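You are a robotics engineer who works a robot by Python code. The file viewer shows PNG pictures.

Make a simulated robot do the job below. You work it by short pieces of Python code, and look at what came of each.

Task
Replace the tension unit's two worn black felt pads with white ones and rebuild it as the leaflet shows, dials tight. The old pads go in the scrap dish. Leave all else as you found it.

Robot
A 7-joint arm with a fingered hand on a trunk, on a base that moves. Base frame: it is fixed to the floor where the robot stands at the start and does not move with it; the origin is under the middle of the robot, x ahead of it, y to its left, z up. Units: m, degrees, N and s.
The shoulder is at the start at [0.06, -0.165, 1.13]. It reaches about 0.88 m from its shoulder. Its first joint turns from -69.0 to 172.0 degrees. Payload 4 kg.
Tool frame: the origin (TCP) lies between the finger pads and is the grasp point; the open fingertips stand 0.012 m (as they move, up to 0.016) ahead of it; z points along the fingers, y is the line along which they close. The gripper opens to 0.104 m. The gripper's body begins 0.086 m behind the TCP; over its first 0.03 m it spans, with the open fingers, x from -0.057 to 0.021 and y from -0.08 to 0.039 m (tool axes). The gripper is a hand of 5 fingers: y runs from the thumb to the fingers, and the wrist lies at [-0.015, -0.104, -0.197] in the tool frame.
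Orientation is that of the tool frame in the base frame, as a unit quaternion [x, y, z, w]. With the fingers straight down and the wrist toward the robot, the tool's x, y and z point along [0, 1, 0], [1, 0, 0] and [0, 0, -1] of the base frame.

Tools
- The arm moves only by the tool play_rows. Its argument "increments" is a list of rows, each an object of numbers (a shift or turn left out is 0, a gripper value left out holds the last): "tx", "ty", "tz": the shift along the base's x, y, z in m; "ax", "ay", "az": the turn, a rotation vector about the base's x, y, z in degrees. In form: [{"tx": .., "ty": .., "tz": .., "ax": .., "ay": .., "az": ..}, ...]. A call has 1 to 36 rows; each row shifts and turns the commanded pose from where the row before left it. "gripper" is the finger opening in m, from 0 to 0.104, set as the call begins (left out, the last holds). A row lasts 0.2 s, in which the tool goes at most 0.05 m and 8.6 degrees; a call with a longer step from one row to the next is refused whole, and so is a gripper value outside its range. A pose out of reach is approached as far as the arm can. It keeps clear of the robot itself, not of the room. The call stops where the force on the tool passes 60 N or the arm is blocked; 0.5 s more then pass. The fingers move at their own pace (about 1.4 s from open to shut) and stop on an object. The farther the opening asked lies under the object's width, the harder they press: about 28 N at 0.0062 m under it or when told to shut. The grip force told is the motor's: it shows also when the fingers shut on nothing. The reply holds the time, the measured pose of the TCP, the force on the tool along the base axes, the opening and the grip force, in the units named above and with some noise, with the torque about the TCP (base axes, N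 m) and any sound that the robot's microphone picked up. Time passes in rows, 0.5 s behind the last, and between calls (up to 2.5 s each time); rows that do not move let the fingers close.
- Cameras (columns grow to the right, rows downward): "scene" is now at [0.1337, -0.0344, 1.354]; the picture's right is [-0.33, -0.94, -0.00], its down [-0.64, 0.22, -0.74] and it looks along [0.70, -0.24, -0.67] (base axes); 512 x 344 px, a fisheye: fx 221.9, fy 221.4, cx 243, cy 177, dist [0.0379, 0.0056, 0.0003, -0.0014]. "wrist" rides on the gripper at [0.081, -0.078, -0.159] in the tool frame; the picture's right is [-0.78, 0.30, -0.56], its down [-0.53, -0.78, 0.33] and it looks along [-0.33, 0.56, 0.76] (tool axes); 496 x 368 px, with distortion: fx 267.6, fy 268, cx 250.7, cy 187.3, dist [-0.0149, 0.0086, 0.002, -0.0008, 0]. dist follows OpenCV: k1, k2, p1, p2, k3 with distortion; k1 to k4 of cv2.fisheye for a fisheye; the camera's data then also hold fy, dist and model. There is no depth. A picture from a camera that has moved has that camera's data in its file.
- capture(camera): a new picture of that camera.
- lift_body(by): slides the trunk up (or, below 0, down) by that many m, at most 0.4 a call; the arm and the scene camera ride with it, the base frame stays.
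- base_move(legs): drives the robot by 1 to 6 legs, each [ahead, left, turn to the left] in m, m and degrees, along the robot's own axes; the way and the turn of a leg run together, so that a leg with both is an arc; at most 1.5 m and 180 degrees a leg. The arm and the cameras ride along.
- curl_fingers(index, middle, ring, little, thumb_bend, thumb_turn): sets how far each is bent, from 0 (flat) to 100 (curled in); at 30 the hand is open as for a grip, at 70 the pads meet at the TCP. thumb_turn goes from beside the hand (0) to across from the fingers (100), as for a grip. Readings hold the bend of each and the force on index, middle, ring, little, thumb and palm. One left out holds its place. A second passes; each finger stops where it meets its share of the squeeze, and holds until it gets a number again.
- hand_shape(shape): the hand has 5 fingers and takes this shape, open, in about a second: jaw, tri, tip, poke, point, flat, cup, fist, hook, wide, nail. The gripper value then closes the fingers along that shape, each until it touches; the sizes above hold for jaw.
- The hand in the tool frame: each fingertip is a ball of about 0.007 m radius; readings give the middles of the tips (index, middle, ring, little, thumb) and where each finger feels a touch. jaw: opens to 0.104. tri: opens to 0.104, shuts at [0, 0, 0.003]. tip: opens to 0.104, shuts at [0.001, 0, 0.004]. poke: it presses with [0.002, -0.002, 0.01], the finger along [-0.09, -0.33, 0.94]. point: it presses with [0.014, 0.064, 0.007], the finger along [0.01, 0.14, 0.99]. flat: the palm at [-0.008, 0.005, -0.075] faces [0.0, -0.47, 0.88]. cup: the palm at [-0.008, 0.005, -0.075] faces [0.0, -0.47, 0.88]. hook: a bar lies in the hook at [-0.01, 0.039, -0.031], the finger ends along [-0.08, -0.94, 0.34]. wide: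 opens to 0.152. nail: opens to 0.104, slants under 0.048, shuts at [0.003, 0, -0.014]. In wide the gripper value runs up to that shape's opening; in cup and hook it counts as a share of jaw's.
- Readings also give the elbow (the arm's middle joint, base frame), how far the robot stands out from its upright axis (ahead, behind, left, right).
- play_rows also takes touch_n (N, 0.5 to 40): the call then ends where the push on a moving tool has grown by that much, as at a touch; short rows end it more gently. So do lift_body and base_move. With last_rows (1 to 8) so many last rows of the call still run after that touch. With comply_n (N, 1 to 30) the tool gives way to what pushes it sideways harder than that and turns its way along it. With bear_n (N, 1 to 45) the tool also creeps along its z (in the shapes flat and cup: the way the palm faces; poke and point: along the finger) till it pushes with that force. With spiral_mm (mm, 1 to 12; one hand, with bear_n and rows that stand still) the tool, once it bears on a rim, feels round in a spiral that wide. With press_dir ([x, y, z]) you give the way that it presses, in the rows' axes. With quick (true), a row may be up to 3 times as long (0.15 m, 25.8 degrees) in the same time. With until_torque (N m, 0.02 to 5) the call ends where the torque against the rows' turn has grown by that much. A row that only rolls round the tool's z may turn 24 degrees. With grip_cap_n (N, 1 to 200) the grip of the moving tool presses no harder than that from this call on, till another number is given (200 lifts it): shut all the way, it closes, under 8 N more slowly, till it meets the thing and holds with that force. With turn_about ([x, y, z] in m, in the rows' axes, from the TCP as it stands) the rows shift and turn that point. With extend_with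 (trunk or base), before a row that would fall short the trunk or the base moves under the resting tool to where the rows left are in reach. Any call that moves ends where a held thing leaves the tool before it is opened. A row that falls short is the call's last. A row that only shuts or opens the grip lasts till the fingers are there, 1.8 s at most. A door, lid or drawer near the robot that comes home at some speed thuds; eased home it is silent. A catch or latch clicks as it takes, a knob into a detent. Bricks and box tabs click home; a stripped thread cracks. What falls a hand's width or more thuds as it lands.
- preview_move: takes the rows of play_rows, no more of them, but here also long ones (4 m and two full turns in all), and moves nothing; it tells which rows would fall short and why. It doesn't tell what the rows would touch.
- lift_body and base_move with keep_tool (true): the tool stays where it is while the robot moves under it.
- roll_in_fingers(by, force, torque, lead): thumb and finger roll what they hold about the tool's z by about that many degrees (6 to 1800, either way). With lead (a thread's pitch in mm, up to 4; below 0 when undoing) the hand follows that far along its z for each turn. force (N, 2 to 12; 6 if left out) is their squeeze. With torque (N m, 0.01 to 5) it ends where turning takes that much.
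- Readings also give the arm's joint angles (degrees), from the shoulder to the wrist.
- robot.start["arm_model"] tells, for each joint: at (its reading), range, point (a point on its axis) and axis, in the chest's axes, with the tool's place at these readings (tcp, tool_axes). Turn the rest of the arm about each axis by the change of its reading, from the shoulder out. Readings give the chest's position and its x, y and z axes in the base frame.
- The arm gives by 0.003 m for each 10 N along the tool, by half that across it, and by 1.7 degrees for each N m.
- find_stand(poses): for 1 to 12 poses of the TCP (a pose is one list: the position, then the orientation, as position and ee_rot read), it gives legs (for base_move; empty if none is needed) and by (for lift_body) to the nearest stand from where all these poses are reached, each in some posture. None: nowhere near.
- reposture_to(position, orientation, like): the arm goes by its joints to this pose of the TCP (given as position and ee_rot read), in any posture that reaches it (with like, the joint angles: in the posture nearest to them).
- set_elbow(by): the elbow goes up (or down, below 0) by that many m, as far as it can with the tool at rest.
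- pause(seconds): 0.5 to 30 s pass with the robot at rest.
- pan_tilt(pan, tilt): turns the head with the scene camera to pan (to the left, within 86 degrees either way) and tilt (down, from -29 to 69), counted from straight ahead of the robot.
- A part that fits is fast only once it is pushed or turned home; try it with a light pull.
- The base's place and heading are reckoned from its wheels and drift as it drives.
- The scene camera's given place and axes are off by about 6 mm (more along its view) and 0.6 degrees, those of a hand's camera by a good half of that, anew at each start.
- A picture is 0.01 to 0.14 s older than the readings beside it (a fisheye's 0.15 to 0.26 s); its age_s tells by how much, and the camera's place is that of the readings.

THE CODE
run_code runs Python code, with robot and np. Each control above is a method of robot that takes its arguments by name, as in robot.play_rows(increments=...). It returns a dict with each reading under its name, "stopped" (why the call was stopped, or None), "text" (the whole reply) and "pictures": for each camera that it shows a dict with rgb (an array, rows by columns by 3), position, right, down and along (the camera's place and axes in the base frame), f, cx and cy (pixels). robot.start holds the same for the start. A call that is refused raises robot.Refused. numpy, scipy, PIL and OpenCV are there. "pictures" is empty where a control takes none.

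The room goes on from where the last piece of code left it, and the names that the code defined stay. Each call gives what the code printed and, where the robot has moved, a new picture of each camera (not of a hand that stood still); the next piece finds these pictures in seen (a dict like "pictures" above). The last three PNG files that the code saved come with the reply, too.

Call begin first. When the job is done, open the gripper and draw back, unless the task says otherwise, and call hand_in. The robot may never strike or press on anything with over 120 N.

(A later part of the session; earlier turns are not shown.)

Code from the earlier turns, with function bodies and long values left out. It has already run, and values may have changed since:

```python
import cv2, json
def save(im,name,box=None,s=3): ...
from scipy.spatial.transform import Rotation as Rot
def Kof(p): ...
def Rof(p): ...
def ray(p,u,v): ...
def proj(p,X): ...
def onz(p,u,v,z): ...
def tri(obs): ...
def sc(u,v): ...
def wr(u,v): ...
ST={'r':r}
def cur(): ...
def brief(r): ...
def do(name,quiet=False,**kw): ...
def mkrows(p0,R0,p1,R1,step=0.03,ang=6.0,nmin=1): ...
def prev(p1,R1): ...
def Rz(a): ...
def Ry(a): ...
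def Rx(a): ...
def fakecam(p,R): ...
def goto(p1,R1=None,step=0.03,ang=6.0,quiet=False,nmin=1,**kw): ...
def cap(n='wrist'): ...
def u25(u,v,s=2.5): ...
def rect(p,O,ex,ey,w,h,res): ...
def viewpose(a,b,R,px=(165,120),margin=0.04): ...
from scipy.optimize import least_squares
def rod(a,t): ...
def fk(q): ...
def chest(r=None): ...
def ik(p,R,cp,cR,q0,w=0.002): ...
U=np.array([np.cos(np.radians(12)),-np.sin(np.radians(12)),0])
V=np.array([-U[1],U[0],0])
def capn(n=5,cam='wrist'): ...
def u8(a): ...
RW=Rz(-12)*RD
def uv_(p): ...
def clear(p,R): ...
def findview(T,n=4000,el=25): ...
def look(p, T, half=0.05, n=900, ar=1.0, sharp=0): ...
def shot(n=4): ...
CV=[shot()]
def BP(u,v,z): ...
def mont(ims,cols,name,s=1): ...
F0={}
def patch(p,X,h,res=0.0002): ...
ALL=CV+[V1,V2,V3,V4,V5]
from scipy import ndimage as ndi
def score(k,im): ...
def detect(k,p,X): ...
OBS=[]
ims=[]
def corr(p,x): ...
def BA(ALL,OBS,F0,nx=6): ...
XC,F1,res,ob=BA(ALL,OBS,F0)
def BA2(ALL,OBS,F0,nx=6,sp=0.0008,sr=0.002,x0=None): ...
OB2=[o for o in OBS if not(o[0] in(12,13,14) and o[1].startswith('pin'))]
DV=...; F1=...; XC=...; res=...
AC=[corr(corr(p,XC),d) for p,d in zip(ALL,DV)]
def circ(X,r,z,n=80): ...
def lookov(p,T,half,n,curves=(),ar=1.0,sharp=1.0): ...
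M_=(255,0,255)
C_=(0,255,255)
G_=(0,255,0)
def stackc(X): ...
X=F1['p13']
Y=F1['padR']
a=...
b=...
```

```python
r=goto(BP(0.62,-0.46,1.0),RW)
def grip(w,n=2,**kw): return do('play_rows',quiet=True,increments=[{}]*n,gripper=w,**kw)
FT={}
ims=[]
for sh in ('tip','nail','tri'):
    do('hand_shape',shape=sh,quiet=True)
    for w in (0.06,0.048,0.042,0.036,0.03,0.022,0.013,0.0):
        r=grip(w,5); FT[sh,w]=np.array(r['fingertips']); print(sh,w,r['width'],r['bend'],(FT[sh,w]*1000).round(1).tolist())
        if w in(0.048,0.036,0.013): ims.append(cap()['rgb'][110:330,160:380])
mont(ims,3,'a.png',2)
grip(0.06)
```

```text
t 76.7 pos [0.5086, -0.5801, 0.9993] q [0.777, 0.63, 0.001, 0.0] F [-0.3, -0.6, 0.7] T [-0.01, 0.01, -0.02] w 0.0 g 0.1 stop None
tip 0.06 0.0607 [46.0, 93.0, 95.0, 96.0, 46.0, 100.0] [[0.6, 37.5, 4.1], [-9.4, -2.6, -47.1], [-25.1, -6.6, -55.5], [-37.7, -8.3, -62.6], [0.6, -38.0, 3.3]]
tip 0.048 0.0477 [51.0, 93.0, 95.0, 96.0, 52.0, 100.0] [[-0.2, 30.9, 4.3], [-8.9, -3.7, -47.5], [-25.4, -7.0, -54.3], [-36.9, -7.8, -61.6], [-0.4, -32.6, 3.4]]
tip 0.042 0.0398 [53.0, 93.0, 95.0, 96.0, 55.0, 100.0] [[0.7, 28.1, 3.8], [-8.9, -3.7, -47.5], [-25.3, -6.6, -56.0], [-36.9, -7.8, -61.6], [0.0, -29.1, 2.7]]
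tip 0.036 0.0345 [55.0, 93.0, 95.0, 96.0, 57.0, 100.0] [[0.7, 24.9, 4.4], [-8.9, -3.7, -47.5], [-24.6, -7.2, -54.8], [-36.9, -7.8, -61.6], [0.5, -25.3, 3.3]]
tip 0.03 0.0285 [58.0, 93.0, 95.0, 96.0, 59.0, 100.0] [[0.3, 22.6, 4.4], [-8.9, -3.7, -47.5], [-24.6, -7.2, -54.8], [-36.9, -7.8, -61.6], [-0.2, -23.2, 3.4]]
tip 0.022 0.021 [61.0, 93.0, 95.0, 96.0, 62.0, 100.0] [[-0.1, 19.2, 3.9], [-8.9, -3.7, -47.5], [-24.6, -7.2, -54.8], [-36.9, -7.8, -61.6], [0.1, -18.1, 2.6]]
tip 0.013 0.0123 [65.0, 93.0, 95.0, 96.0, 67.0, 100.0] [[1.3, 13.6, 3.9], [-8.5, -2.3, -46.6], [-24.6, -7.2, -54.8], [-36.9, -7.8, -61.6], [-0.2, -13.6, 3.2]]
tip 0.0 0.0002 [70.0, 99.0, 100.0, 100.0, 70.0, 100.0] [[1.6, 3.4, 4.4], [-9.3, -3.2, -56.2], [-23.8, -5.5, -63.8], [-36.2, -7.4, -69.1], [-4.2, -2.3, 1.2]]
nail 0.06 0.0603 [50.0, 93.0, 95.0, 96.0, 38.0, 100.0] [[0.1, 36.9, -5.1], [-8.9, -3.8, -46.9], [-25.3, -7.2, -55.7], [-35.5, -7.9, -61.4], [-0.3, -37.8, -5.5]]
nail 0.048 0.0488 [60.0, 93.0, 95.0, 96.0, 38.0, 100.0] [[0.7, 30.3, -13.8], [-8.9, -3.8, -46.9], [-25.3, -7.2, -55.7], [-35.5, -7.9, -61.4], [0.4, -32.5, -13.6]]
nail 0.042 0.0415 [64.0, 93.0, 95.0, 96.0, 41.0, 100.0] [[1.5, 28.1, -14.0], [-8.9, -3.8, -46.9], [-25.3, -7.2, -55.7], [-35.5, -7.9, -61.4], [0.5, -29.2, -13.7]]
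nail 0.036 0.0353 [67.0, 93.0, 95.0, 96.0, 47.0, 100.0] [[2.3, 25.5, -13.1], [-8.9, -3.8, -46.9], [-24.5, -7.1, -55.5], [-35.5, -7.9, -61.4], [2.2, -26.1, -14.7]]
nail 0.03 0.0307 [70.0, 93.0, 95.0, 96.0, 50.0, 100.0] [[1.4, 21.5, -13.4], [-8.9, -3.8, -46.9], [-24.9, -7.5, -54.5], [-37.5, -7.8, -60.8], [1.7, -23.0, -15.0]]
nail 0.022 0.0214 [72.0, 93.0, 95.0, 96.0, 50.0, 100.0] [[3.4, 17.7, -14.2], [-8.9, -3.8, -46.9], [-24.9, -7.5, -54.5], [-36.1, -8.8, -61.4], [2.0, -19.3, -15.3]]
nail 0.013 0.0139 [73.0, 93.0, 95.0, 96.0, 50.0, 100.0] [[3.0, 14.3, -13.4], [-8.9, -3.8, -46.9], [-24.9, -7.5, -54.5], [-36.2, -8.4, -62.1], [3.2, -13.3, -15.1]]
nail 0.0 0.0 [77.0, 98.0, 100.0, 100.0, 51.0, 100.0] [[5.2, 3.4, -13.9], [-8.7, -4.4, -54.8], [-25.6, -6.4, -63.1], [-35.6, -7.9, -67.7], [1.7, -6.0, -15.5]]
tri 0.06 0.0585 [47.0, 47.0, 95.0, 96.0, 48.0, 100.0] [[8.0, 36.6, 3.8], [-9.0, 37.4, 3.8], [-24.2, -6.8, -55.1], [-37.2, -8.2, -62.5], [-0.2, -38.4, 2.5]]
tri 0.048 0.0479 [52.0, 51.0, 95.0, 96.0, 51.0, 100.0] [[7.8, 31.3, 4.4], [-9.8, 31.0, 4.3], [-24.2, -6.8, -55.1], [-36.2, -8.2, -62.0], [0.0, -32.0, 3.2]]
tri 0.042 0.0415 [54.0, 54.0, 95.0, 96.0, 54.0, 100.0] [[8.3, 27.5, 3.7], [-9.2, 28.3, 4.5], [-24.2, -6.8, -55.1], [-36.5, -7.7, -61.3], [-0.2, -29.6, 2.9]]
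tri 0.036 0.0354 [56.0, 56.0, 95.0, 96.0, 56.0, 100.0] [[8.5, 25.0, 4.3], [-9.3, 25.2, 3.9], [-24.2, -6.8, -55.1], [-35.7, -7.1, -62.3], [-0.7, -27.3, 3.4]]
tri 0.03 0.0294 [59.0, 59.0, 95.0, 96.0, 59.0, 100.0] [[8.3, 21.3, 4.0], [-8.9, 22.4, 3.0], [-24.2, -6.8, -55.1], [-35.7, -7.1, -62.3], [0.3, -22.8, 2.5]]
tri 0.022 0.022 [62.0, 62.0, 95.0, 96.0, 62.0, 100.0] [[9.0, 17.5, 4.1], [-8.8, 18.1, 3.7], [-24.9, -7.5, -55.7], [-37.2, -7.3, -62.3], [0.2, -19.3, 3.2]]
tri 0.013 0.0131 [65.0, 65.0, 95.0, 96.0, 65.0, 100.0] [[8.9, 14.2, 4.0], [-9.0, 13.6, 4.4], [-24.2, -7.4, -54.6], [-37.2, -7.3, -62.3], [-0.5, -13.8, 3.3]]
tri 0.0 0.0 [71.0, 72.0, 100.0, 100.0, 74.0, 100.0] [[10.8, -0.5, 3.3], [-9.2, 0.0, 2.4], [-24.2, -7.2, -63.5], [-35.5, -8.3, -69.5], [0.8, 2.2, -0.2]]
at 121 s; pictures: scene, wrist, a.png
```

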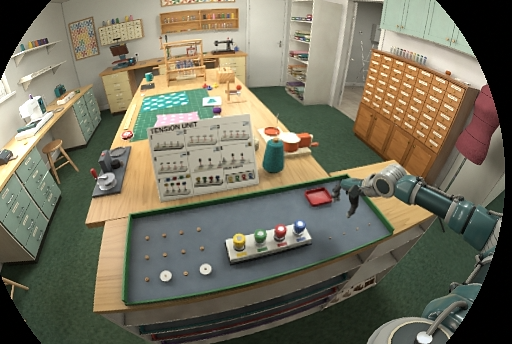

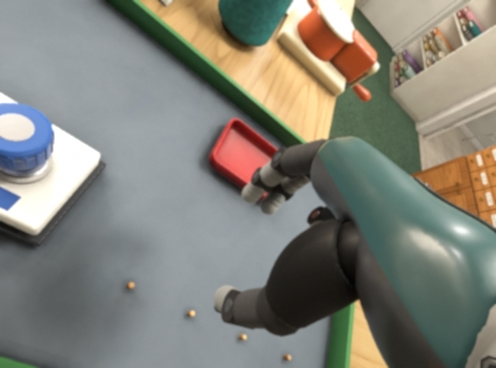

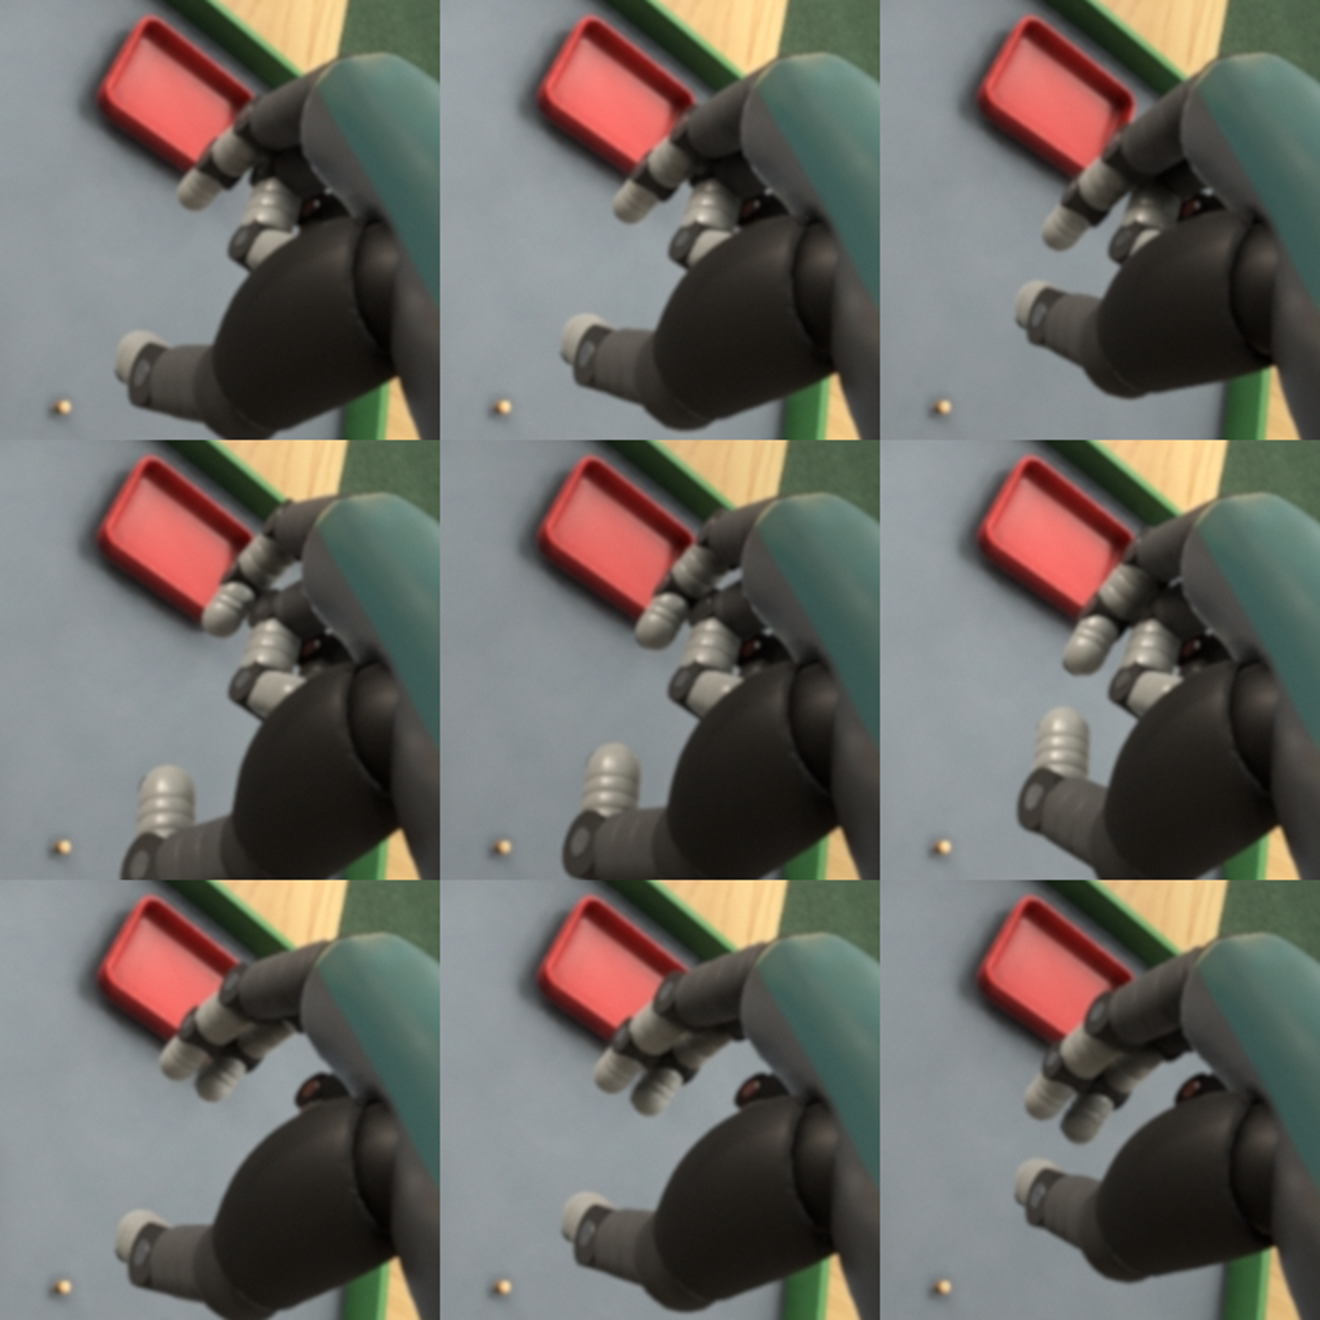

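```python
LM={k:F1[k].copy() for k in F1}
LM['padL'][2]=0.8986
def locate(p,use=None,verbose=False,sp=0.001,sr=0.002):
    c=corr(p,XC); ob=[]
    for k,X in LM.items():
        if use is not None and k not in use: continue
        if k in GONE: continue
        d=detect(k,c,X)
        if d is not None and np.linalg.norm(d[0]-proj(c,X)[0])<5: ob.append((k,X,d[0]))
    x=np.zeros(6)
    if ob:
        Xs=np.array([o[1] for o in ob]);uv=np.array([o[2] for o in ob])
        s=least_squares(lambda z:np.r_[((proj(corr(c,z),Xs)-uv)/0.2).ravel(),z[:3]/sp,z[3:]/sr],x,loss='soft_l1',f_scale=2,x_scale=0.001); x=s.x
        if verbose: print('LM',[(o[0],round(float(np.linalg.norm(e))*0.2,2)) for o,e in zip(ob,s.fun[:2*len(ob)].reshape(-1,2))])
    q=corr(c,x); dR=Rot.from_rotvec(Rof(c)@x[3:])
    q['Tp']=q['position']+dR.apply(p['tp']-c['position']); q['TR']=dR*Rot.from_quat(p['tq']); q['err']=q['Tp']-p['tp']; q['nlm']=len(ob)
    return q
GONE=set()
def settle(T,R=None,tol=0.0003,n=3,**kw):
    R=R or ST['R']; ST['R']=R
    for i in range(n):
        p0,R0=cur()
        if np.linalg.norm(p0-T)<tol and (R*R0.inv()).magnitude()<0.004: break
        r=do('play_rows',quiet=True,increments=mkrows(p0,R0,T,R)+[{}],**kw)
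        print('   settle',((np.array(r['position'])-T)*1000).round(1))
        if r['stopped']: print(r['stopped']);break
    return ST['r']
def tipsw(c):
    return c['TR'].apply(np.array(c['r']['fingertips'])[[0,4]])+c['Tp']
def ball(c,X,r):
    d=X-c['position'];d/=np.linalg.norm(d);a=np.cross(d,[0,0,1.]);a/=np.linalg.norm(a);b=np.cross(d,a);t=np.linspace(0,2*np.pi,40)[:,None]
    return X+r*(np.cos(t)*a+np.sin(t)*b)
do('hand_shape',shape='tip',quiet=True); grip(0.056,5)
SY=F1['capY'].copy();SR=F1['capR'].copy();SG=F1['capG'].copy()
r=goto([*SY[:2],1.0],RW); settle(np.array([*SY[:2],0.995]))
c=locate(shot(),verbose=True); print(c['err']*1000)
tp=tipsw(c); print(tp)
save(lookov(c,c['Tp'],0.055,1000,[(ball(c,tp[0],0.0065),M_),(ball(c,tp[1],0.0075),M_),(circ(SY,0.0085,0.9693),C_)]),'a.png',None,1)
```

```text
t 126.8 pos [0.585, -0.2351, 1.0023] q [0.778, 0.628, -0.002, 0.001] F [-0.4, -1.4, 0.2] T [0.01, 0.01, -0.01] w 0.0566 g 0.0 stop None
   settle [ 1.  -1.2 -1.2]
   settle [-0.1  1.3 -0.5]
   settle [-0.8 -0.3  0.4]
LM [('capY', 1.05), ('capR', 0.33), ('labY', 0.37), ('labR', 0.15), ('p32', 0.22), ('p33', 0.07), ('p34', 0.1), ('p23', 0.07), ('p24', 0.14)]
[ 0.6057 -1.3405  0.5419]
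[[ 0.6181 -0.246   0.9918]
 [ 0.5485 -0.232   0.9935]]
at 129 s; pictures: scene, wrist, a.png
```

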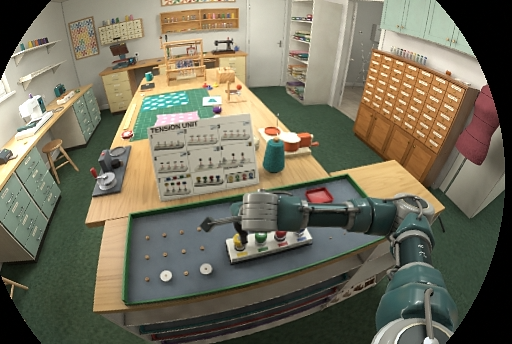

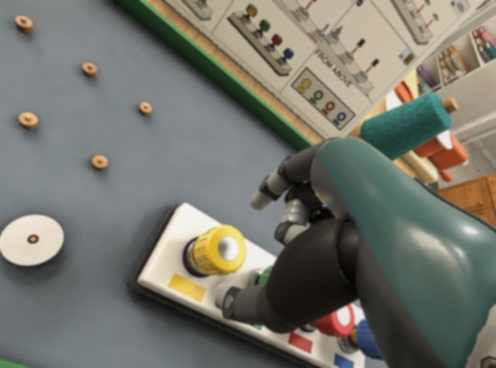

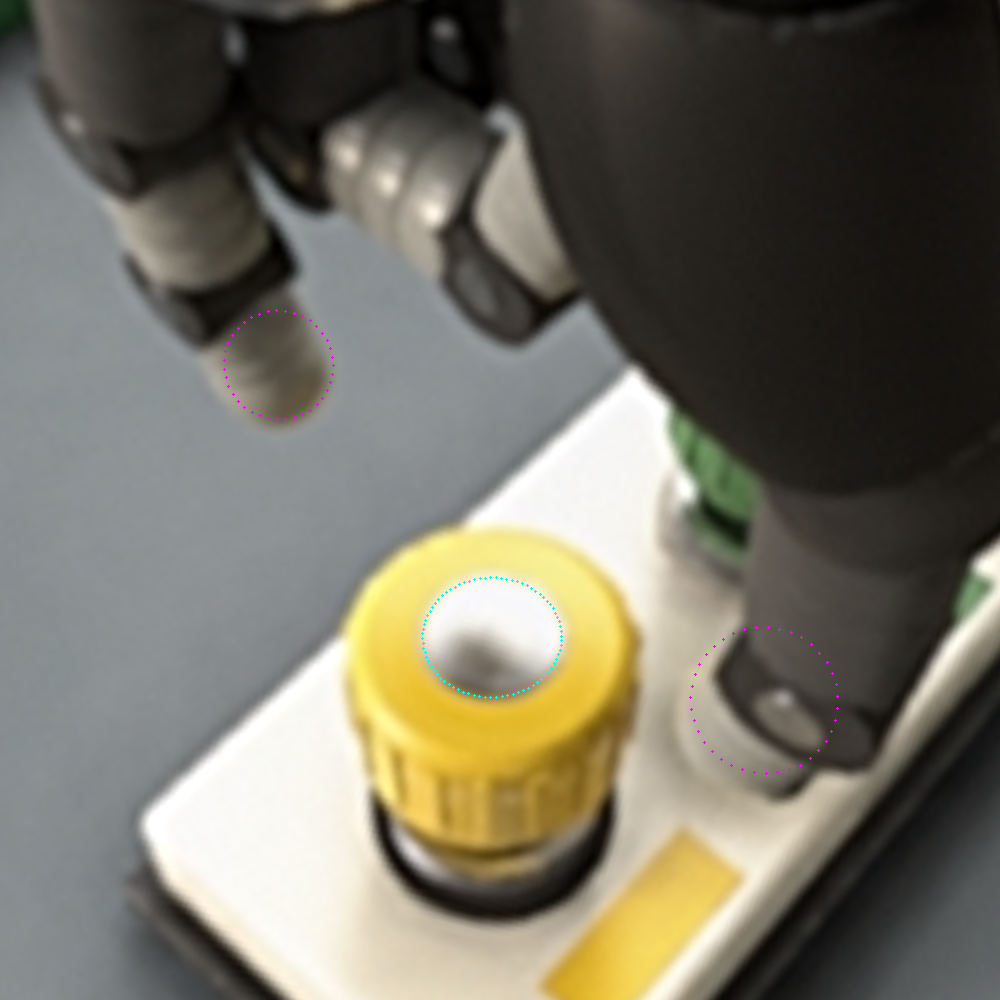

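```python
def step(d,n=1,rv=(0,0,0),tail=0,**kw):
    d=np.array(d,float)/n; rv=np.array(rv,float)/n
    return do('play_rows',quiet=True,increments=[dict(tx=float(d[0]),ty=float(d[1]),tz=float(d[2]),ax=float(rv[0]),ay=float(rv[1]),az=float(rv[2]))]*n+[{}]*tail,**kw)
NOCAP=[k for k in LM if not k.startswith('cap')]
c0=locate(shot(),NOCAP); cmd=np.zeros(3)
for d in [(0,0,0),(0.001,0,0),(0.001,0,0),(0,0.001,0),(0,0.001,0),(0,-0.001,0),(0,-0.001,0),(-0.001,0,0),(-0.001,0,0),(0,0,0.01),(0,0,-0.01),(0,0,0)]:
    step(d); cmd+=d; c=locate(shot(),NOCAP)
    print('cmd',(cmd*1000).round(1),'rep',((c['tp']-c0['tp'])*1000).round(1),'seen',((c['Tp']-c0['Tp'])*1000).round(1),c['nlm'],np.degrees((Rot.from_quat(c['tq'])*RW.inv()).as_rotvec()).round(2))
```

```text
cmd [0. 0. 0.] rep [0.  0.  0.1] seen [0.  0.  0.1] 7 [-0.13  0.34 -0.18]
cmd [1. 0. 0.] rep [ 2.1 -0.5 -1.9] seen [ 1.9  1.5 -1.9] 7 [-0.13  0.34 -0.18]
cmd [2. 0. 0.] rep [ 3.5 -0.2 -2.1] seen [ 2.4  0.6 -2.3] 7 [-0.13  0.34 -0.18]
cmd [2. 1. 0.] rep [ 3.9 -0.9 -1.9] seen [ 2.6  0.  -1.6] 7 [-0.13  0.34 -0.18]
cmd [2. 2. 0.] rep [ 2.7 -0.3 -0.9] seen [ 1.4  0.7 -0.5] 7 [-0.13  0.34 -0.18]
cmd [2. 1. 0.] rep [ 3.2 -0.1  0.4] seen [ 1.9  2.2 -0.3] 7 [-0.13  0.34 -0.18]
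cmd [2. 0. 0.] rep [ 3.  -1.7 -0.8] seen [ 2.1 -0.4 -0.7] 7 [-0.13  0.34 -0.18]
cmd [1. 0. 0.] rep [ 2.4 -1.1 -0.3] seen [ 1.4  0.4 -0.3] 7 [-0.13  0.34 -0.18]
cmd [0. 0. 0.] rep [-0.2 -2.2 -0.3] seen [-1.3 -0.9 -1.4] 7 [-0.13  0.34 -0.18]
cmd [ 0.  0. 10.] rep [ 0.7 -1.1  8.6] seen [-0.8  0.3  7.5] 8 [-0.13  0.34 -0.18]
cmd [0. 0. 0.] rep [-0.7 -1.  -0.1] seen [-0.9  0.1  0.5] 7 [-0.13  0.34 -0.18]
cmd [0. 0. 0.] rep [-0.3 -1.   0.4] seen [-0.5  0.1  1. ] 7 [-0.13  0.34 -0.18]
at 142 s; pictures: scene, wrist
```

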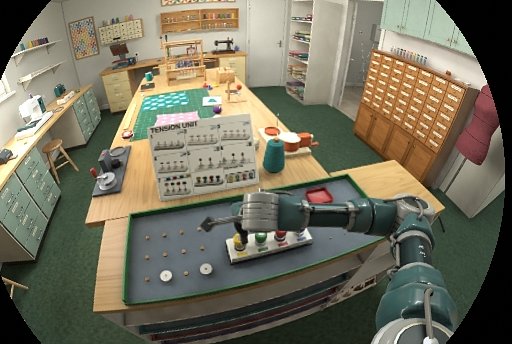

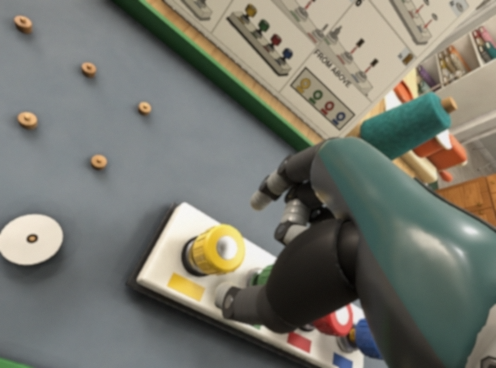

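```python
c0=locate(shot(),NOCAP); cmd=np.zeros(3)
def rep(tag):
    c=locate(shot(),NOCAP)
    print(tag,'cmd',(cmd*1000).round(1),'rep',((c['tp']-c0['tp'])*1000).round(1),'seen',((c['Tp']-c0['Tp'])*1000).round(1),np.degrees((Rot.from_quat(c['tq'])*RW.inv()).as_rotvec()).round(2))
for d,n in [((0.0001,0,0),1),((0.0001,0,0),1),((0.0003,0,0),1),((0.0003,0,0),1),((0.0006,0,0),1),((0,0.002,0),10),((0,-0.002,0),10),((0,0,0.002),5),((0,0,-0.002),5)]:
    step(d,n); cmd+=d; rep(str(n))
for i in range(2):
    do('play_rows',quiet=True,increments=[dict(tz=0.004),dict(tz=-0.004)]); rep('updown')
for i in range(2):
    step((0,0,-0.002),2,touch_n=3); cmd+=(0,0,-0.002); rep('touch')
for i in range(2):
    step((0,0,0.002),2,comply_n=3); cmd+=(0,0,0.002); rep('comply')
```

```text
1 cmd [0.1 0.  0. ] rep [ 1.4  0.1 -1.2] seen [ 1.6  0.6 -2.4] [-0.13  0.34 -0.18]
1 cmd [0.2 0.  0. ] rep [ 1.4  0.1 -1.1] seen [ 1.6  0.6 -2.3] [-0.13  0.34 -0.18]
1 cmd [0.5 0.  0. ] rep [ 1.4  0.  -1.1] seen [ 1.5  0.6 -2.4] [-0.13  0.34 -0.18]
1 cmd [0.8 0.  0. ] rep [ 1.4 -0.6 -0.6] seen [ 0.5  0.3 -1.7] [-0.13  0.34 -0.18]
1 cmd [1.4 0.  0. ] rep [ 1.8 -0.6 -0.1] seen [ 0.8  0.3 -1.2] [-0.13  0.34 -0.18]
10 cmd [1.4 2.  0. ] rep [ 2.1  2.4 -0.9] seen [ 1.8  2.9 -2.4] [-0.13  0.34 -0.18]
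10 cmd [1.4 0.  0. ] rep [ 2.4 -0.3 -1.6] seen [ 2.3  0.  -2.8] [-0.13  0.34 -0.18]
5 cmd [1.4 0.  2. ] rep [ 2.4 -0.2  0.2] seen [ 1.8 -0.3 -0.5] [-0.13  0.34 -0.18]
5 cmd [1.4 0.  0. ] rep [ 2.2 -1.6 -2.7] seen [ 1.6 -1.5 -3. ] [-0.13  0.34 -0.18]
updown cmd [1.4 0.  0. ] rep [ 1.3  0.1 -1.5] seen [ 1.2  0.6 -2.4] [-0.13  0.34 -0.18]
updown cmd [1.4 0.  0. ] rep [ 1.3 -0.8  0.1] seen [ 1.4 -1.  -1.4] [-0.13  0.34 -0.18]
touch cmd [ 1.4  0.  -2. ] rep [ 1.7 -0.6 -3.1] seen [ 2.  -0.  -3.5] [-0.13  0.34 -0.18]
touch cmd [ 1.4  0.  -4. ] rep [ 1.  -2.2 -5.3] seen [ 1.3 -1.9 -6. ] [-0.13  0.34 -0.18]
comply cmd [ 1.4  0.  -2. ] rep [ 1.9 -1.5 -2.6] seen [ 1.  -1.4 -3.6] [-0.13  0.34 -0.18]
comply cmd [1.4 0.  0. ] rep [ 1.9 -1.6 -2.1] seen [ 1.1 -1.5 -3.6] [-0.13  0.34 -0.18]
at 164 s; pictures: scene, wrist
```

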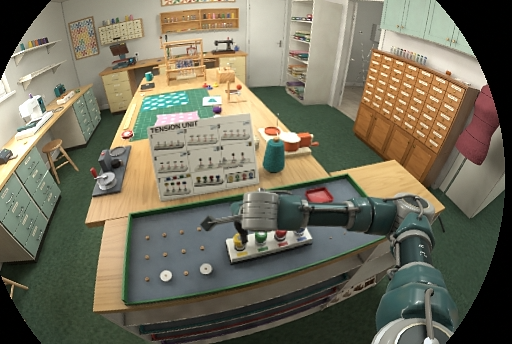

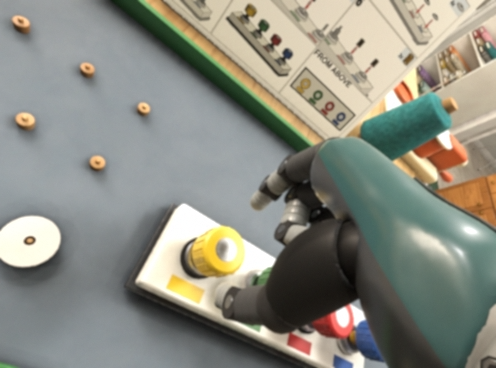

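```python
K={'p':cur()[0].copy(),'R':cur()[1],'P':1.0}
def resync():
    K['p']=cur()[0].copy();K['R']=cur()[1];K['P']=1.0
def mv(T,R=None,stepl=0.025,ang=6,tail=0,quiet=True,**kw):
    T=np.array(T,float); R1=R if R is not None else K['R']
    rows=mkrows(K['p'],K['R'],T,R1,stepl,ang)+[{}]*tail
    while rows:
        r=do('play_rows',quiet=True,increments=rows[:36],**kw); rows=rows[36:]
        if r['stopped']: break
    K['p']=T.copy();K['R']=R1;K['new']=True
    if r['stopped'] or np.linalg.norm(cur()[0]-T)>0.004 or any(k in kw for k in('bear_n','comply_n')):
        if r['stopped']: print('STOP:',r['stopped'])
        print('  off by',((cur()[0]-T)*1000).round(1)); K['p']=cur()[0].copy(); K['P']=1.0
    if not quiet: brief(r)
    return r
def see(use=None,verbose=False,n=4):
    c=locate(shot(n),use or [k for k in LM if not k.startswith('cap')],verbose)
    if K.get('new',True):
        g=K['P']/(K['P']+0.5); K['p']=K['p']+g*(c['Tp']-K['p']); K['P']=K['P']*(1-g)+0.03; K['new']=False
    return c
def hand_(r=None):
    r=r or ST['r']; print('w',r['width'],'g',r['grip_force'],'ff',r['finger forces'],'tips',(np.array(r['fingertips'])[[0,4]]*1000).round(1).tolist(),'F',r['contact_force'],'T',r['torque'])
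    for k in r:
        if k not in ST.setdefault('keys',set(robot.start.keys())): print('   ',k,r[k])
def d3(v): return (uv_(np.array(v,float))[0]*1000).round(1)
mv([*SY[:2],0.99],RW); see(); mv([*SY[:2],0.98]); see()
mv([*SY[:2],0.9615],stepl=0.007); c=see(verbose=True); print(d3(c['Tp']-SY)); hand_()
tp=tipsw(c)
save(lookov(c,c['Tp'],0.05,1000,[(ball(c,tp[0],0.0065),M_),(ball(c,tp[1],0.0075),M_),(circ(SY,0.0085,0.9693),C_)]),'a.png',None,1)
```

```text
LM [('labR', 0.05), ('p33', 0.12), ('p34', 0.07), ('p23', 0.04), ('p24', 0.22)]
[ -1.3   1.1 -10. ]
w 0.0566 g 0.0 ff [0.0, 0.0, 0.1, 0.1, 0.0, 0.1] tips [[0.5, 35.1, 4.1], [-0.5, -35.9, 2.7]] F [0.3, -0.4, 0.8] T [0.0, 0.0, -0.01]
    mean force [0.14, 0.21, -0.46]
at 167 s; pictures: scene, wrist, a.png
```

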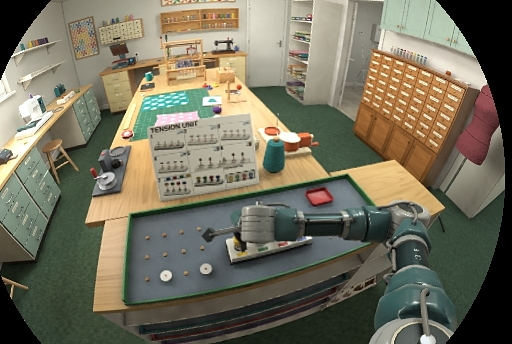

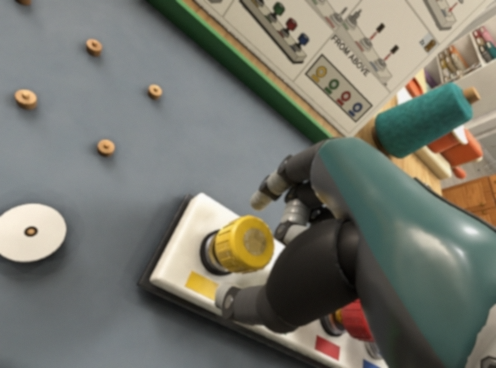

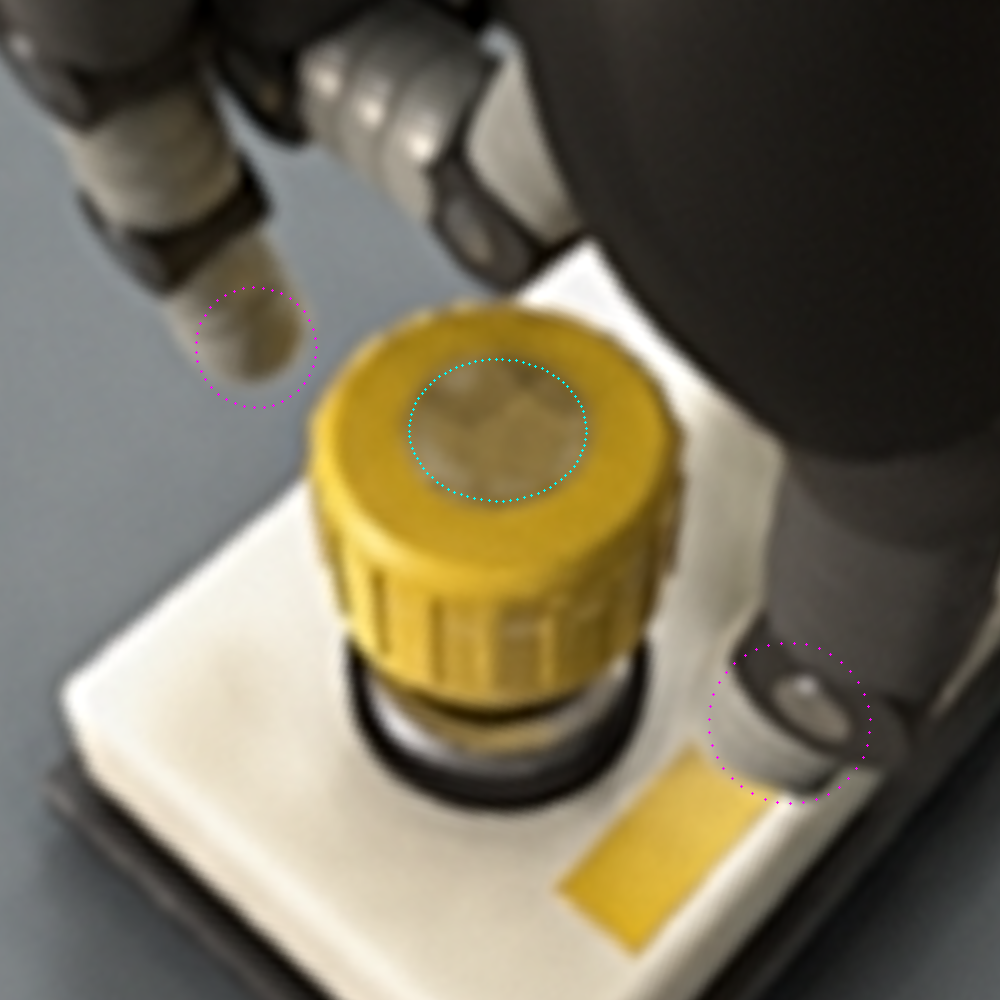

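```python
rel=[];relR=[]
for p in CV:
    R=Rot.from_quat(p['tq']); rel.append(R.inv().apply(p['position']-p['tp'])); relR.append((R.inv()*Rot.from_matrix(Rof(p))))
    print((rel[-1]*1000).round(1),np.degrees((relR[-1]*relR[0].inv()).as_rotvec()).round(2))
print(np.mean(rel,0),np.std(rel,0))
```

```text
[  81.   -78.3 -157. ] [0. 0. 0.]
[  82.2  -78.  -159.7] [ 0.1   0.13 -0.13]
[  79.5  -77.5 -158.3] [-0.11 -0.01 -0.05]
[  81.5  -77.5 -156.8] [-0.07  0.02 -0.08]
[  83.1  -78.2 -160.6] [0.09 0.11 0.07]
[  80.1  -77.7 -158.7] [-0.02 -0.12 -0.02]
[  82.   -77.7 -156.9] [ 0.19  0.03 -0.21]
[  81.   -76.7 -158.8] [-0.07  0.1  -0.15]
[  80.   -78.3 -158.6] [ 0.03  0.08 -0.03]
[  80.5  -77.8 -157.7] [ 0.02 -0.04 -0.1 ]
[  79.6  -78.9 -159.2] [-0.04 -0.03 -0.07]
[ 0.081  -0.0779 -0.1584] [0.0011 0.0005 0.0012]
at 167 s; pictures: none, as the robot has not moved
```

```python
MP=np.mean(rel,0); MR=Rot.concatenate(relR).mean()
def fuse(p):
    q=dict(p)
    if 'tp' in p:
        R=Rot.from_quat(p['tq']); Rc=Rot.concatenate([R*MR,Rot.from_matrix(Rof(p))]).mean()
        q['position']=0.5*(np.array(p['position'])+p['tp']+R.apply(MP)); q['right'],q['down'],q['along']=Rc.as_matrix().T
    return q
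ALLF=[fuse(p) for p in ALL]
XC,DV,F1,res,cost=BA2(ALLF,OB2,F0,6,sp=0.0006,sr=0.001)
print(XC[:3]*1000,np.degrees(XC[3:6]),'rms',np.sqrt((res**2).mean()),cost, DV[:11,:3].std(0)*1000)
for k in ('capY','capG','capR','labY','labR','padR','padL','p13','p24','pin1'): print(k,d3(F1[k]))
AC=[corr(corr(p,XC),d) for p,d in zip(ALLF,DV)]
LM={k:F1[k].copy() for k in F1}; LM['padL'][2]=LM['padR'][2]
SY=F1['capY'].copy();SR=F1['capR'].copy();SG=F1['capG'].copy()
MP2=MP+MR.apply(XC[:3]); MR2=MR*Rot.from_rotvec(XC[3:6]); print(MP2)
def locate(p,use=None,verbose=False,sp=0.0006,sr=0.001):
    c=corr(fuse(p),XC); ob=[]
    for k,X in LM.items():
        if (use is not None and k not in use) or k in GONE: continue
        d=detect(k,c,X)
        if d is not None and np.linalg.norm(d[0]-proj(c,X)[0])<4: ob.append((k,X,d[0]))
    x=np.zeros(6)
    if ob:
        Xs=np.array([o[1] for o in ob]);uv=np.array([o[2] for o in ob])
        s=least_squares(lambda z:np.r_[((proj(corr(c,z),Xs)-uv)/0.15).ravel(),z[:3]/sp,z[3:]/sr],x,loss='soft_l1',f_scale=2,x_scale=0.001); x=s.x
        if verbose: print('LM',[(o[0],round(float(np.linalg.norm(e))*0.15,2)) for o,e in zip(ob,s.fun[:2*len(ob)].reshape(-1,2))])
    q=corr(c,x); q['TR']=Rot.from_matrix(Rof(q))*MR2.inv(); q['Tp']=q['position']-q['TR'].apply(MP2); q['err']=q['Tp']-p['tp']; q['nlm']=len(ob)
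    return q
mv([*SY[:2],0.99],stepl=0.01)
c0=locate(shot(),NOCAP); cmd=np.zeros(3)
for d in [(0.001,0,0),(0.001,0,0),(0,0.001,0),(0,0.001,0),(0,-0.001,0),(0,-0.001,0),(-0.001,0,0),(-0.001,0,0),(0,0,0.01),(0,0,-0.01),(0.0002,0,0),(0.0002,0,0),(-0.0004,0,0)]:
    step(d); cmd+=d; rep('')
```

```text
[-0.1897 -1.1426  8.9642] [ 0.0837  0.0296 -0.0431] rms 0.08633074188548336 30.134949320992167 [0.4012 0.3287 0.3859]
capY [ 620.2 -110.9  969.4]
capG [ 619.9 -177.   969.3]
capR [ 619.5 -243.3  969. ]
labY [ 592.2 -110.7  920.7]
labR [ 591.6 -242.7  920.4]
padR [580.7   5.3 898.2]
padL [581.3 129.7 896.9]
p13 [581.1  67.4 891.6]
p24 [661.2   5.1 892.1]
pin1 [ 579.  -425.1  891.6]
[ 0.0787 -0.0721 -0.1519]
 cmd [1. 0. 0.] rep [1.5 0.9 1.2] seen [0.9 0.9 0.5] [-0.25 -0.06 -0.18]
 cmd [2. 0. 0.] rep [1.2 1.1 0.3] seen [ 1.4  0.8 -0.3] [-0.25 -0.06 -0.18]
 cmd [2. 1. 0.] rep [2.8 1.6 1.2] seen [2.3 1.8 0.3] [-0.25 -0.06 -0.18]
 cmd [2. 2. 0.] rep [1.3 3.2 1.3] seen [ 2.3  3.3 -0.2] [-0.25 -0.06 -0.18]
 cmd [2. 1. 0.] rep [1.7 1.6 2.1] seen [2.1 2.  0.4] [-0.25 -0.06 -0.18]
 cmd [2. 0. 0.] rep [2.3 1.6 0.6] seen [2.1 1.1 0.8] [-0.25 -0.06 -0.18]
 cmd [1. 0. 0.] rep [0.5 2.3 2. ] seen [1.4 1.7 1.5] [-0.25 -0.06 -0.18]
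 cmd [0. 0. 0.] rep [-0.5  1.3  1.7] seen [-0.1  1.7  1.6] [-0.25 -0.06 -0.18]
 cmd [ 0.  0. 10.] rep [-0.3  0.  12.7] seen [-0.3  0.5 11.4] [-0.25 -0.06 -0.18]
 cmd [0. 0. 0.] rep [-0.3  2.4  2.1] seen [-0.6  1.3  1.4] [-0.25 -0.06 -0.18]
 cmd [0.2 0.  0. ] rep [-0.3  2.3  2.2] seen [-0.6  1.2  1.5] [-0.25 -0.06 -0.18]
 cmd [0.4 0.  0. ] rep [0.2 2.4 1.7] seen [0.3 1.1 1.5] [-0.25 -0.06 -0.18]
 cmd [0. 0. 0.] rep [0.1 2.4 1.7] seen [0.2 1.1 1.5] [-0.25 -0.06 -0.18]
at 182 s; pictures: scene, wrist
```

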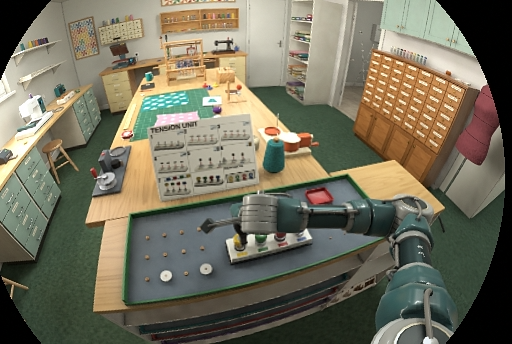

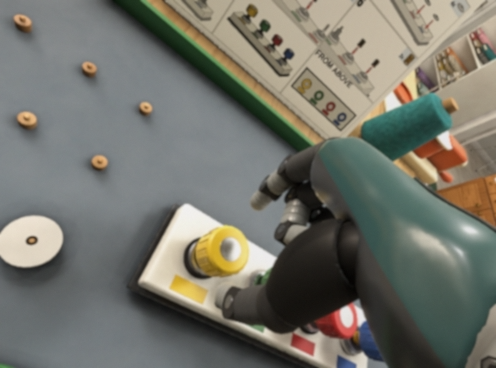

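```python
def see(use=None,verbose=False,n=4):
    c=locate(shot(n),use or [k for k in LM if not k.startswith('cap')],verbose,sp=0.0008,sr=0.0008)
    if K.get('new',True):
        g=K['P']/(K['P']+0.2); K['p']=K['p']+g*(c['Tp']-K['p']); K['P']=K['P']*(1-g)+0.03; K['new']=False
    return c
def show(c,name='a.png',T=None,half=0.045,curves=(),tips=True,n=900):
    tp=tipsw(c); cv=list(curves)+([(ball(c,tp[0],0.0065),M_),(ball(c,tp[1],0.0075),M_)] if tips else [])
    im=lookov(c,c['Tp'] if T is None else T,half,n,cv)
    if name: save(im,name,None,1)
    return im
resync(); K['new']=True; see()
mv([*SY[:2],0.98],RW); see()
mv([*SY[:2],0.9615],stepl=0.007); c=see(verbose=True); print(d3(c['Tp']-SY)); hand_()
r=grip(0.03,8,grip_cap_n=4); hand_()
c=see(); show(c,curves=[(circ(SY,0.0085,0.9693),C_)]); print(ST['r']['text'])
```

```text
LM [('labR', 0.11), ('p33', 0.1), ('p34', 0.04), ('p23', 0.08), ('p24', 0.28)]
[ 0.2 -0.4 -8.6]
w 0.0566 g 0.1 ff [0.0, 0.1, 0.0, 0.1, 0.0, 0.0] tips [[0.5, 35.1, 4.1], [-0.5, -35.9, 2.7]] F [0.4, -0.3, -0.2] T [0.0, -0.03, 0.05]
    mean force [0.22, 0.4, 0.16]
w 0.0336 g 4.2 ff [2.7, 0.0, 0.1, 0.1, 3.2, 0.1] tips [[0.2, 22.0, 3.6], [0.0, -23.7, 2.6]] F [-0.3, 0.8, 0.8] T [-0.01, 0.0, 0.02]
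    mean force [-0.13, 0.33, 0.04]
    touch [[0.0008, 0.0173, 0.0035], None, None, None, [0.0009, -0.018, 0.0015]]
    joints allow a turn about the tool's z of [100.0, -230.0]
time_s: 188.1
position: [0.5835, -0.2383, 0.9616]
ee_rot: [0.775, 0.632, 0.004, 0.0]
contact_force: [-1.3, 1.5, 0.0]
mean force: [-0.42, 0.56, -0.15]
torque: [0.0, -0.03, 0.02]
width: 0.0336
grip_force: 3.8
shape: tip
bend: [58.0, 98.0, 100.0, 100.0, 57.0, 100.0]
finger forces: [2.7, 0.0, 0.0, 0.0, 3.1, 0.1]
fingertips: [[0.0002, 0.022, 0.0036], [-0.0088, -0.0028, -0.055], [-0.0255, -0.0058, -0.062], [-0.0357, -0.0066, -0.0683], [0.0, -0.0237, 0.0026]]
touch: [[0.0009, 0.0176, 0.0022], -, -, -, [0.0008, -0.0185, 0.0009]]
joint angles: [62.0, 52.1, -81.7, 123.1, 32.1, -75.9, 75.5]
elbow: [0.2936, -0.4885, 1.1787]
trunk travel left (down, up): [-0.777, 0.133]
robot x, y, heading: [0.1265, -0.026, -11.9]
stands out: [0.541, 0.24, 0.24, 0.492]
chest position: [0.1263, -0.0305, 1.2826]
chest axes: [[0.9788, -0.2048, -0.0022], [0.2048, 0.9788, 0.0026], [0.0016, -0.003, 1.0]]
head pan, tilt: [-15.0, 40.0]
at 188 s; pictures: scene, wrist, a.png
```

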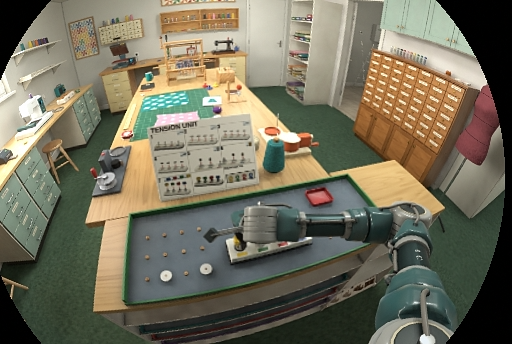

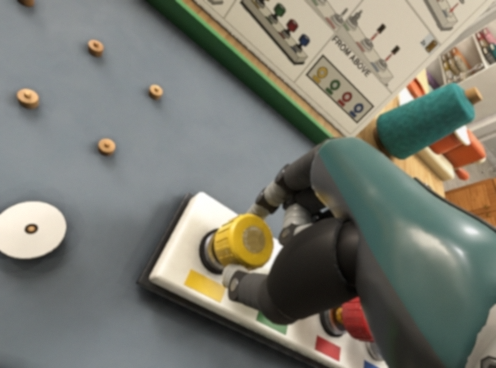

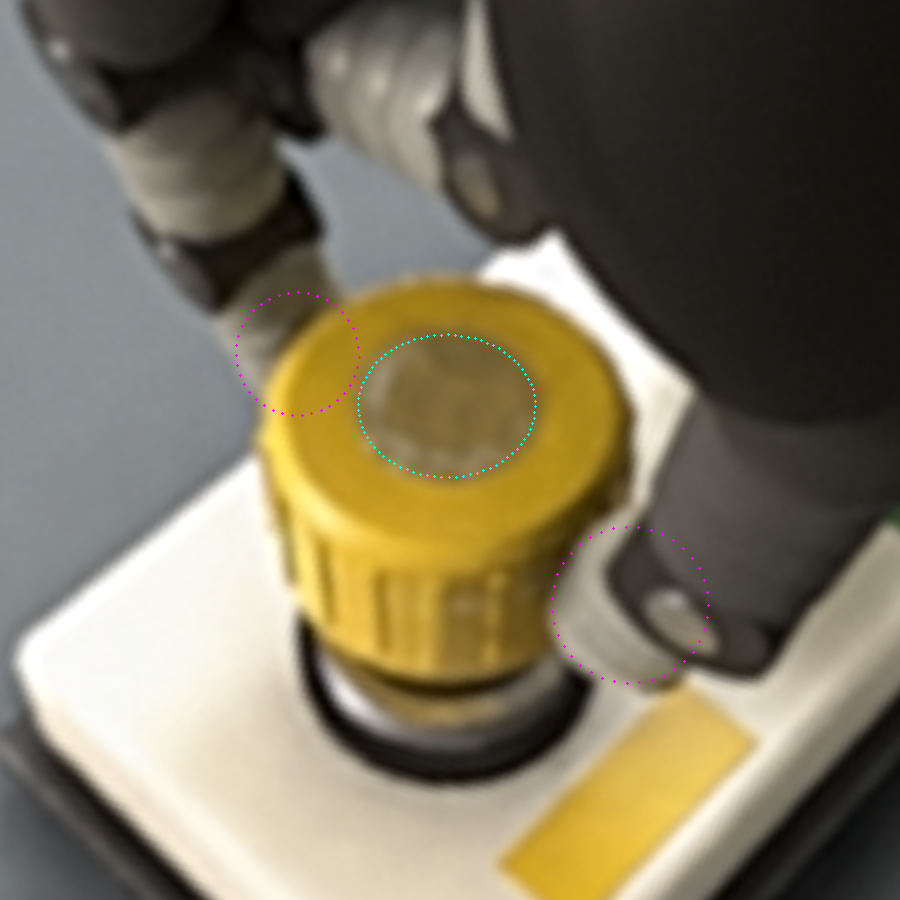

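```python
cB=c
r=do('roll_in_fingers',by=-90,force=8,lead=-2); print(r['text'])
K['p']=K['p']+[0,0,0.0005]; K['new']=True
c=see(verbose=True); print(d3(c['Tp']-SY))
mont([show(x,None,T=[*SY[:2],0.955],curves=[(circ(SY,0.0085,0.9693),C_)],n=700) for x in (cB,c)],2,'a.png')
```

```text
t 203.7 pos [0.5854, -0.2371, 0.9621] q [0.116, 0.993, 0.002, 0.001] F [0.3, -0.7, 1.1] T [-0.05, 0.03, -0.03] w 0.041 g 0.0 stop None
time_s: 203.7
position: [0.5854, -0.2371, 0.9621]
ee_rot: [0.116, 0.993, 0.002, 0.001]
contact_force: [0.3, -0.7, 1.1]
mean force: [-0.53, 0.19, -0.12]
torque: [-0.05, 0.03, -0.03]
width: 0.041
grip_force: 0.0
shape: tip
bend: [54.0, 93.0, 95.0, 96.0, 55.0, 100.0]
finger forces: [0.1, 0.0, 0.0, 0.1, 0.0, 0.0]
fingertips: [[0.0, 0.0269, 0.0037], [-0.0098, -0.0044, -0.047], [-0.0255, -0.007, -0.0558], [-0.0371, -0.0087, -0.0621], [0.0004, -0.0292, 0.003]]
joint angles: [55.9, 50.6, -64.0, 98.1, 97.3, -66.4, -52.0]
elbow: [0.2908, -0.486, 1.1612]
trunk travel left (down, up): [-0.777, 0.133]
robot x, y, heading: [0.1266, -0.026, -11.9]
stands out: [0.56, 0.24, 0.24, 0.497]
chest position: [0.1268, -0.0288, 1.2817]
chest axes: [[0.9788, -0.2048, -0.0025], [0.2048, 0.9788, 0.0028], [0.0018, -0.0033, 1.0]]
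head pan, tilt: [-15.0, 40.0]
fingers rolled: -90.0
strokes: 3
LM [('padL', 0.41), ('padR', 0.21), ('labY', 0.26), ('p31', 0.62), ('p21', 0.31), ('p22', 0.16), ('p23', 0.29), ('p24', 0.67), ('p13', 0.28)]
[ 2.  -0.  -7.7]
at 204 s; pictures: scene, wrist, a.png
```

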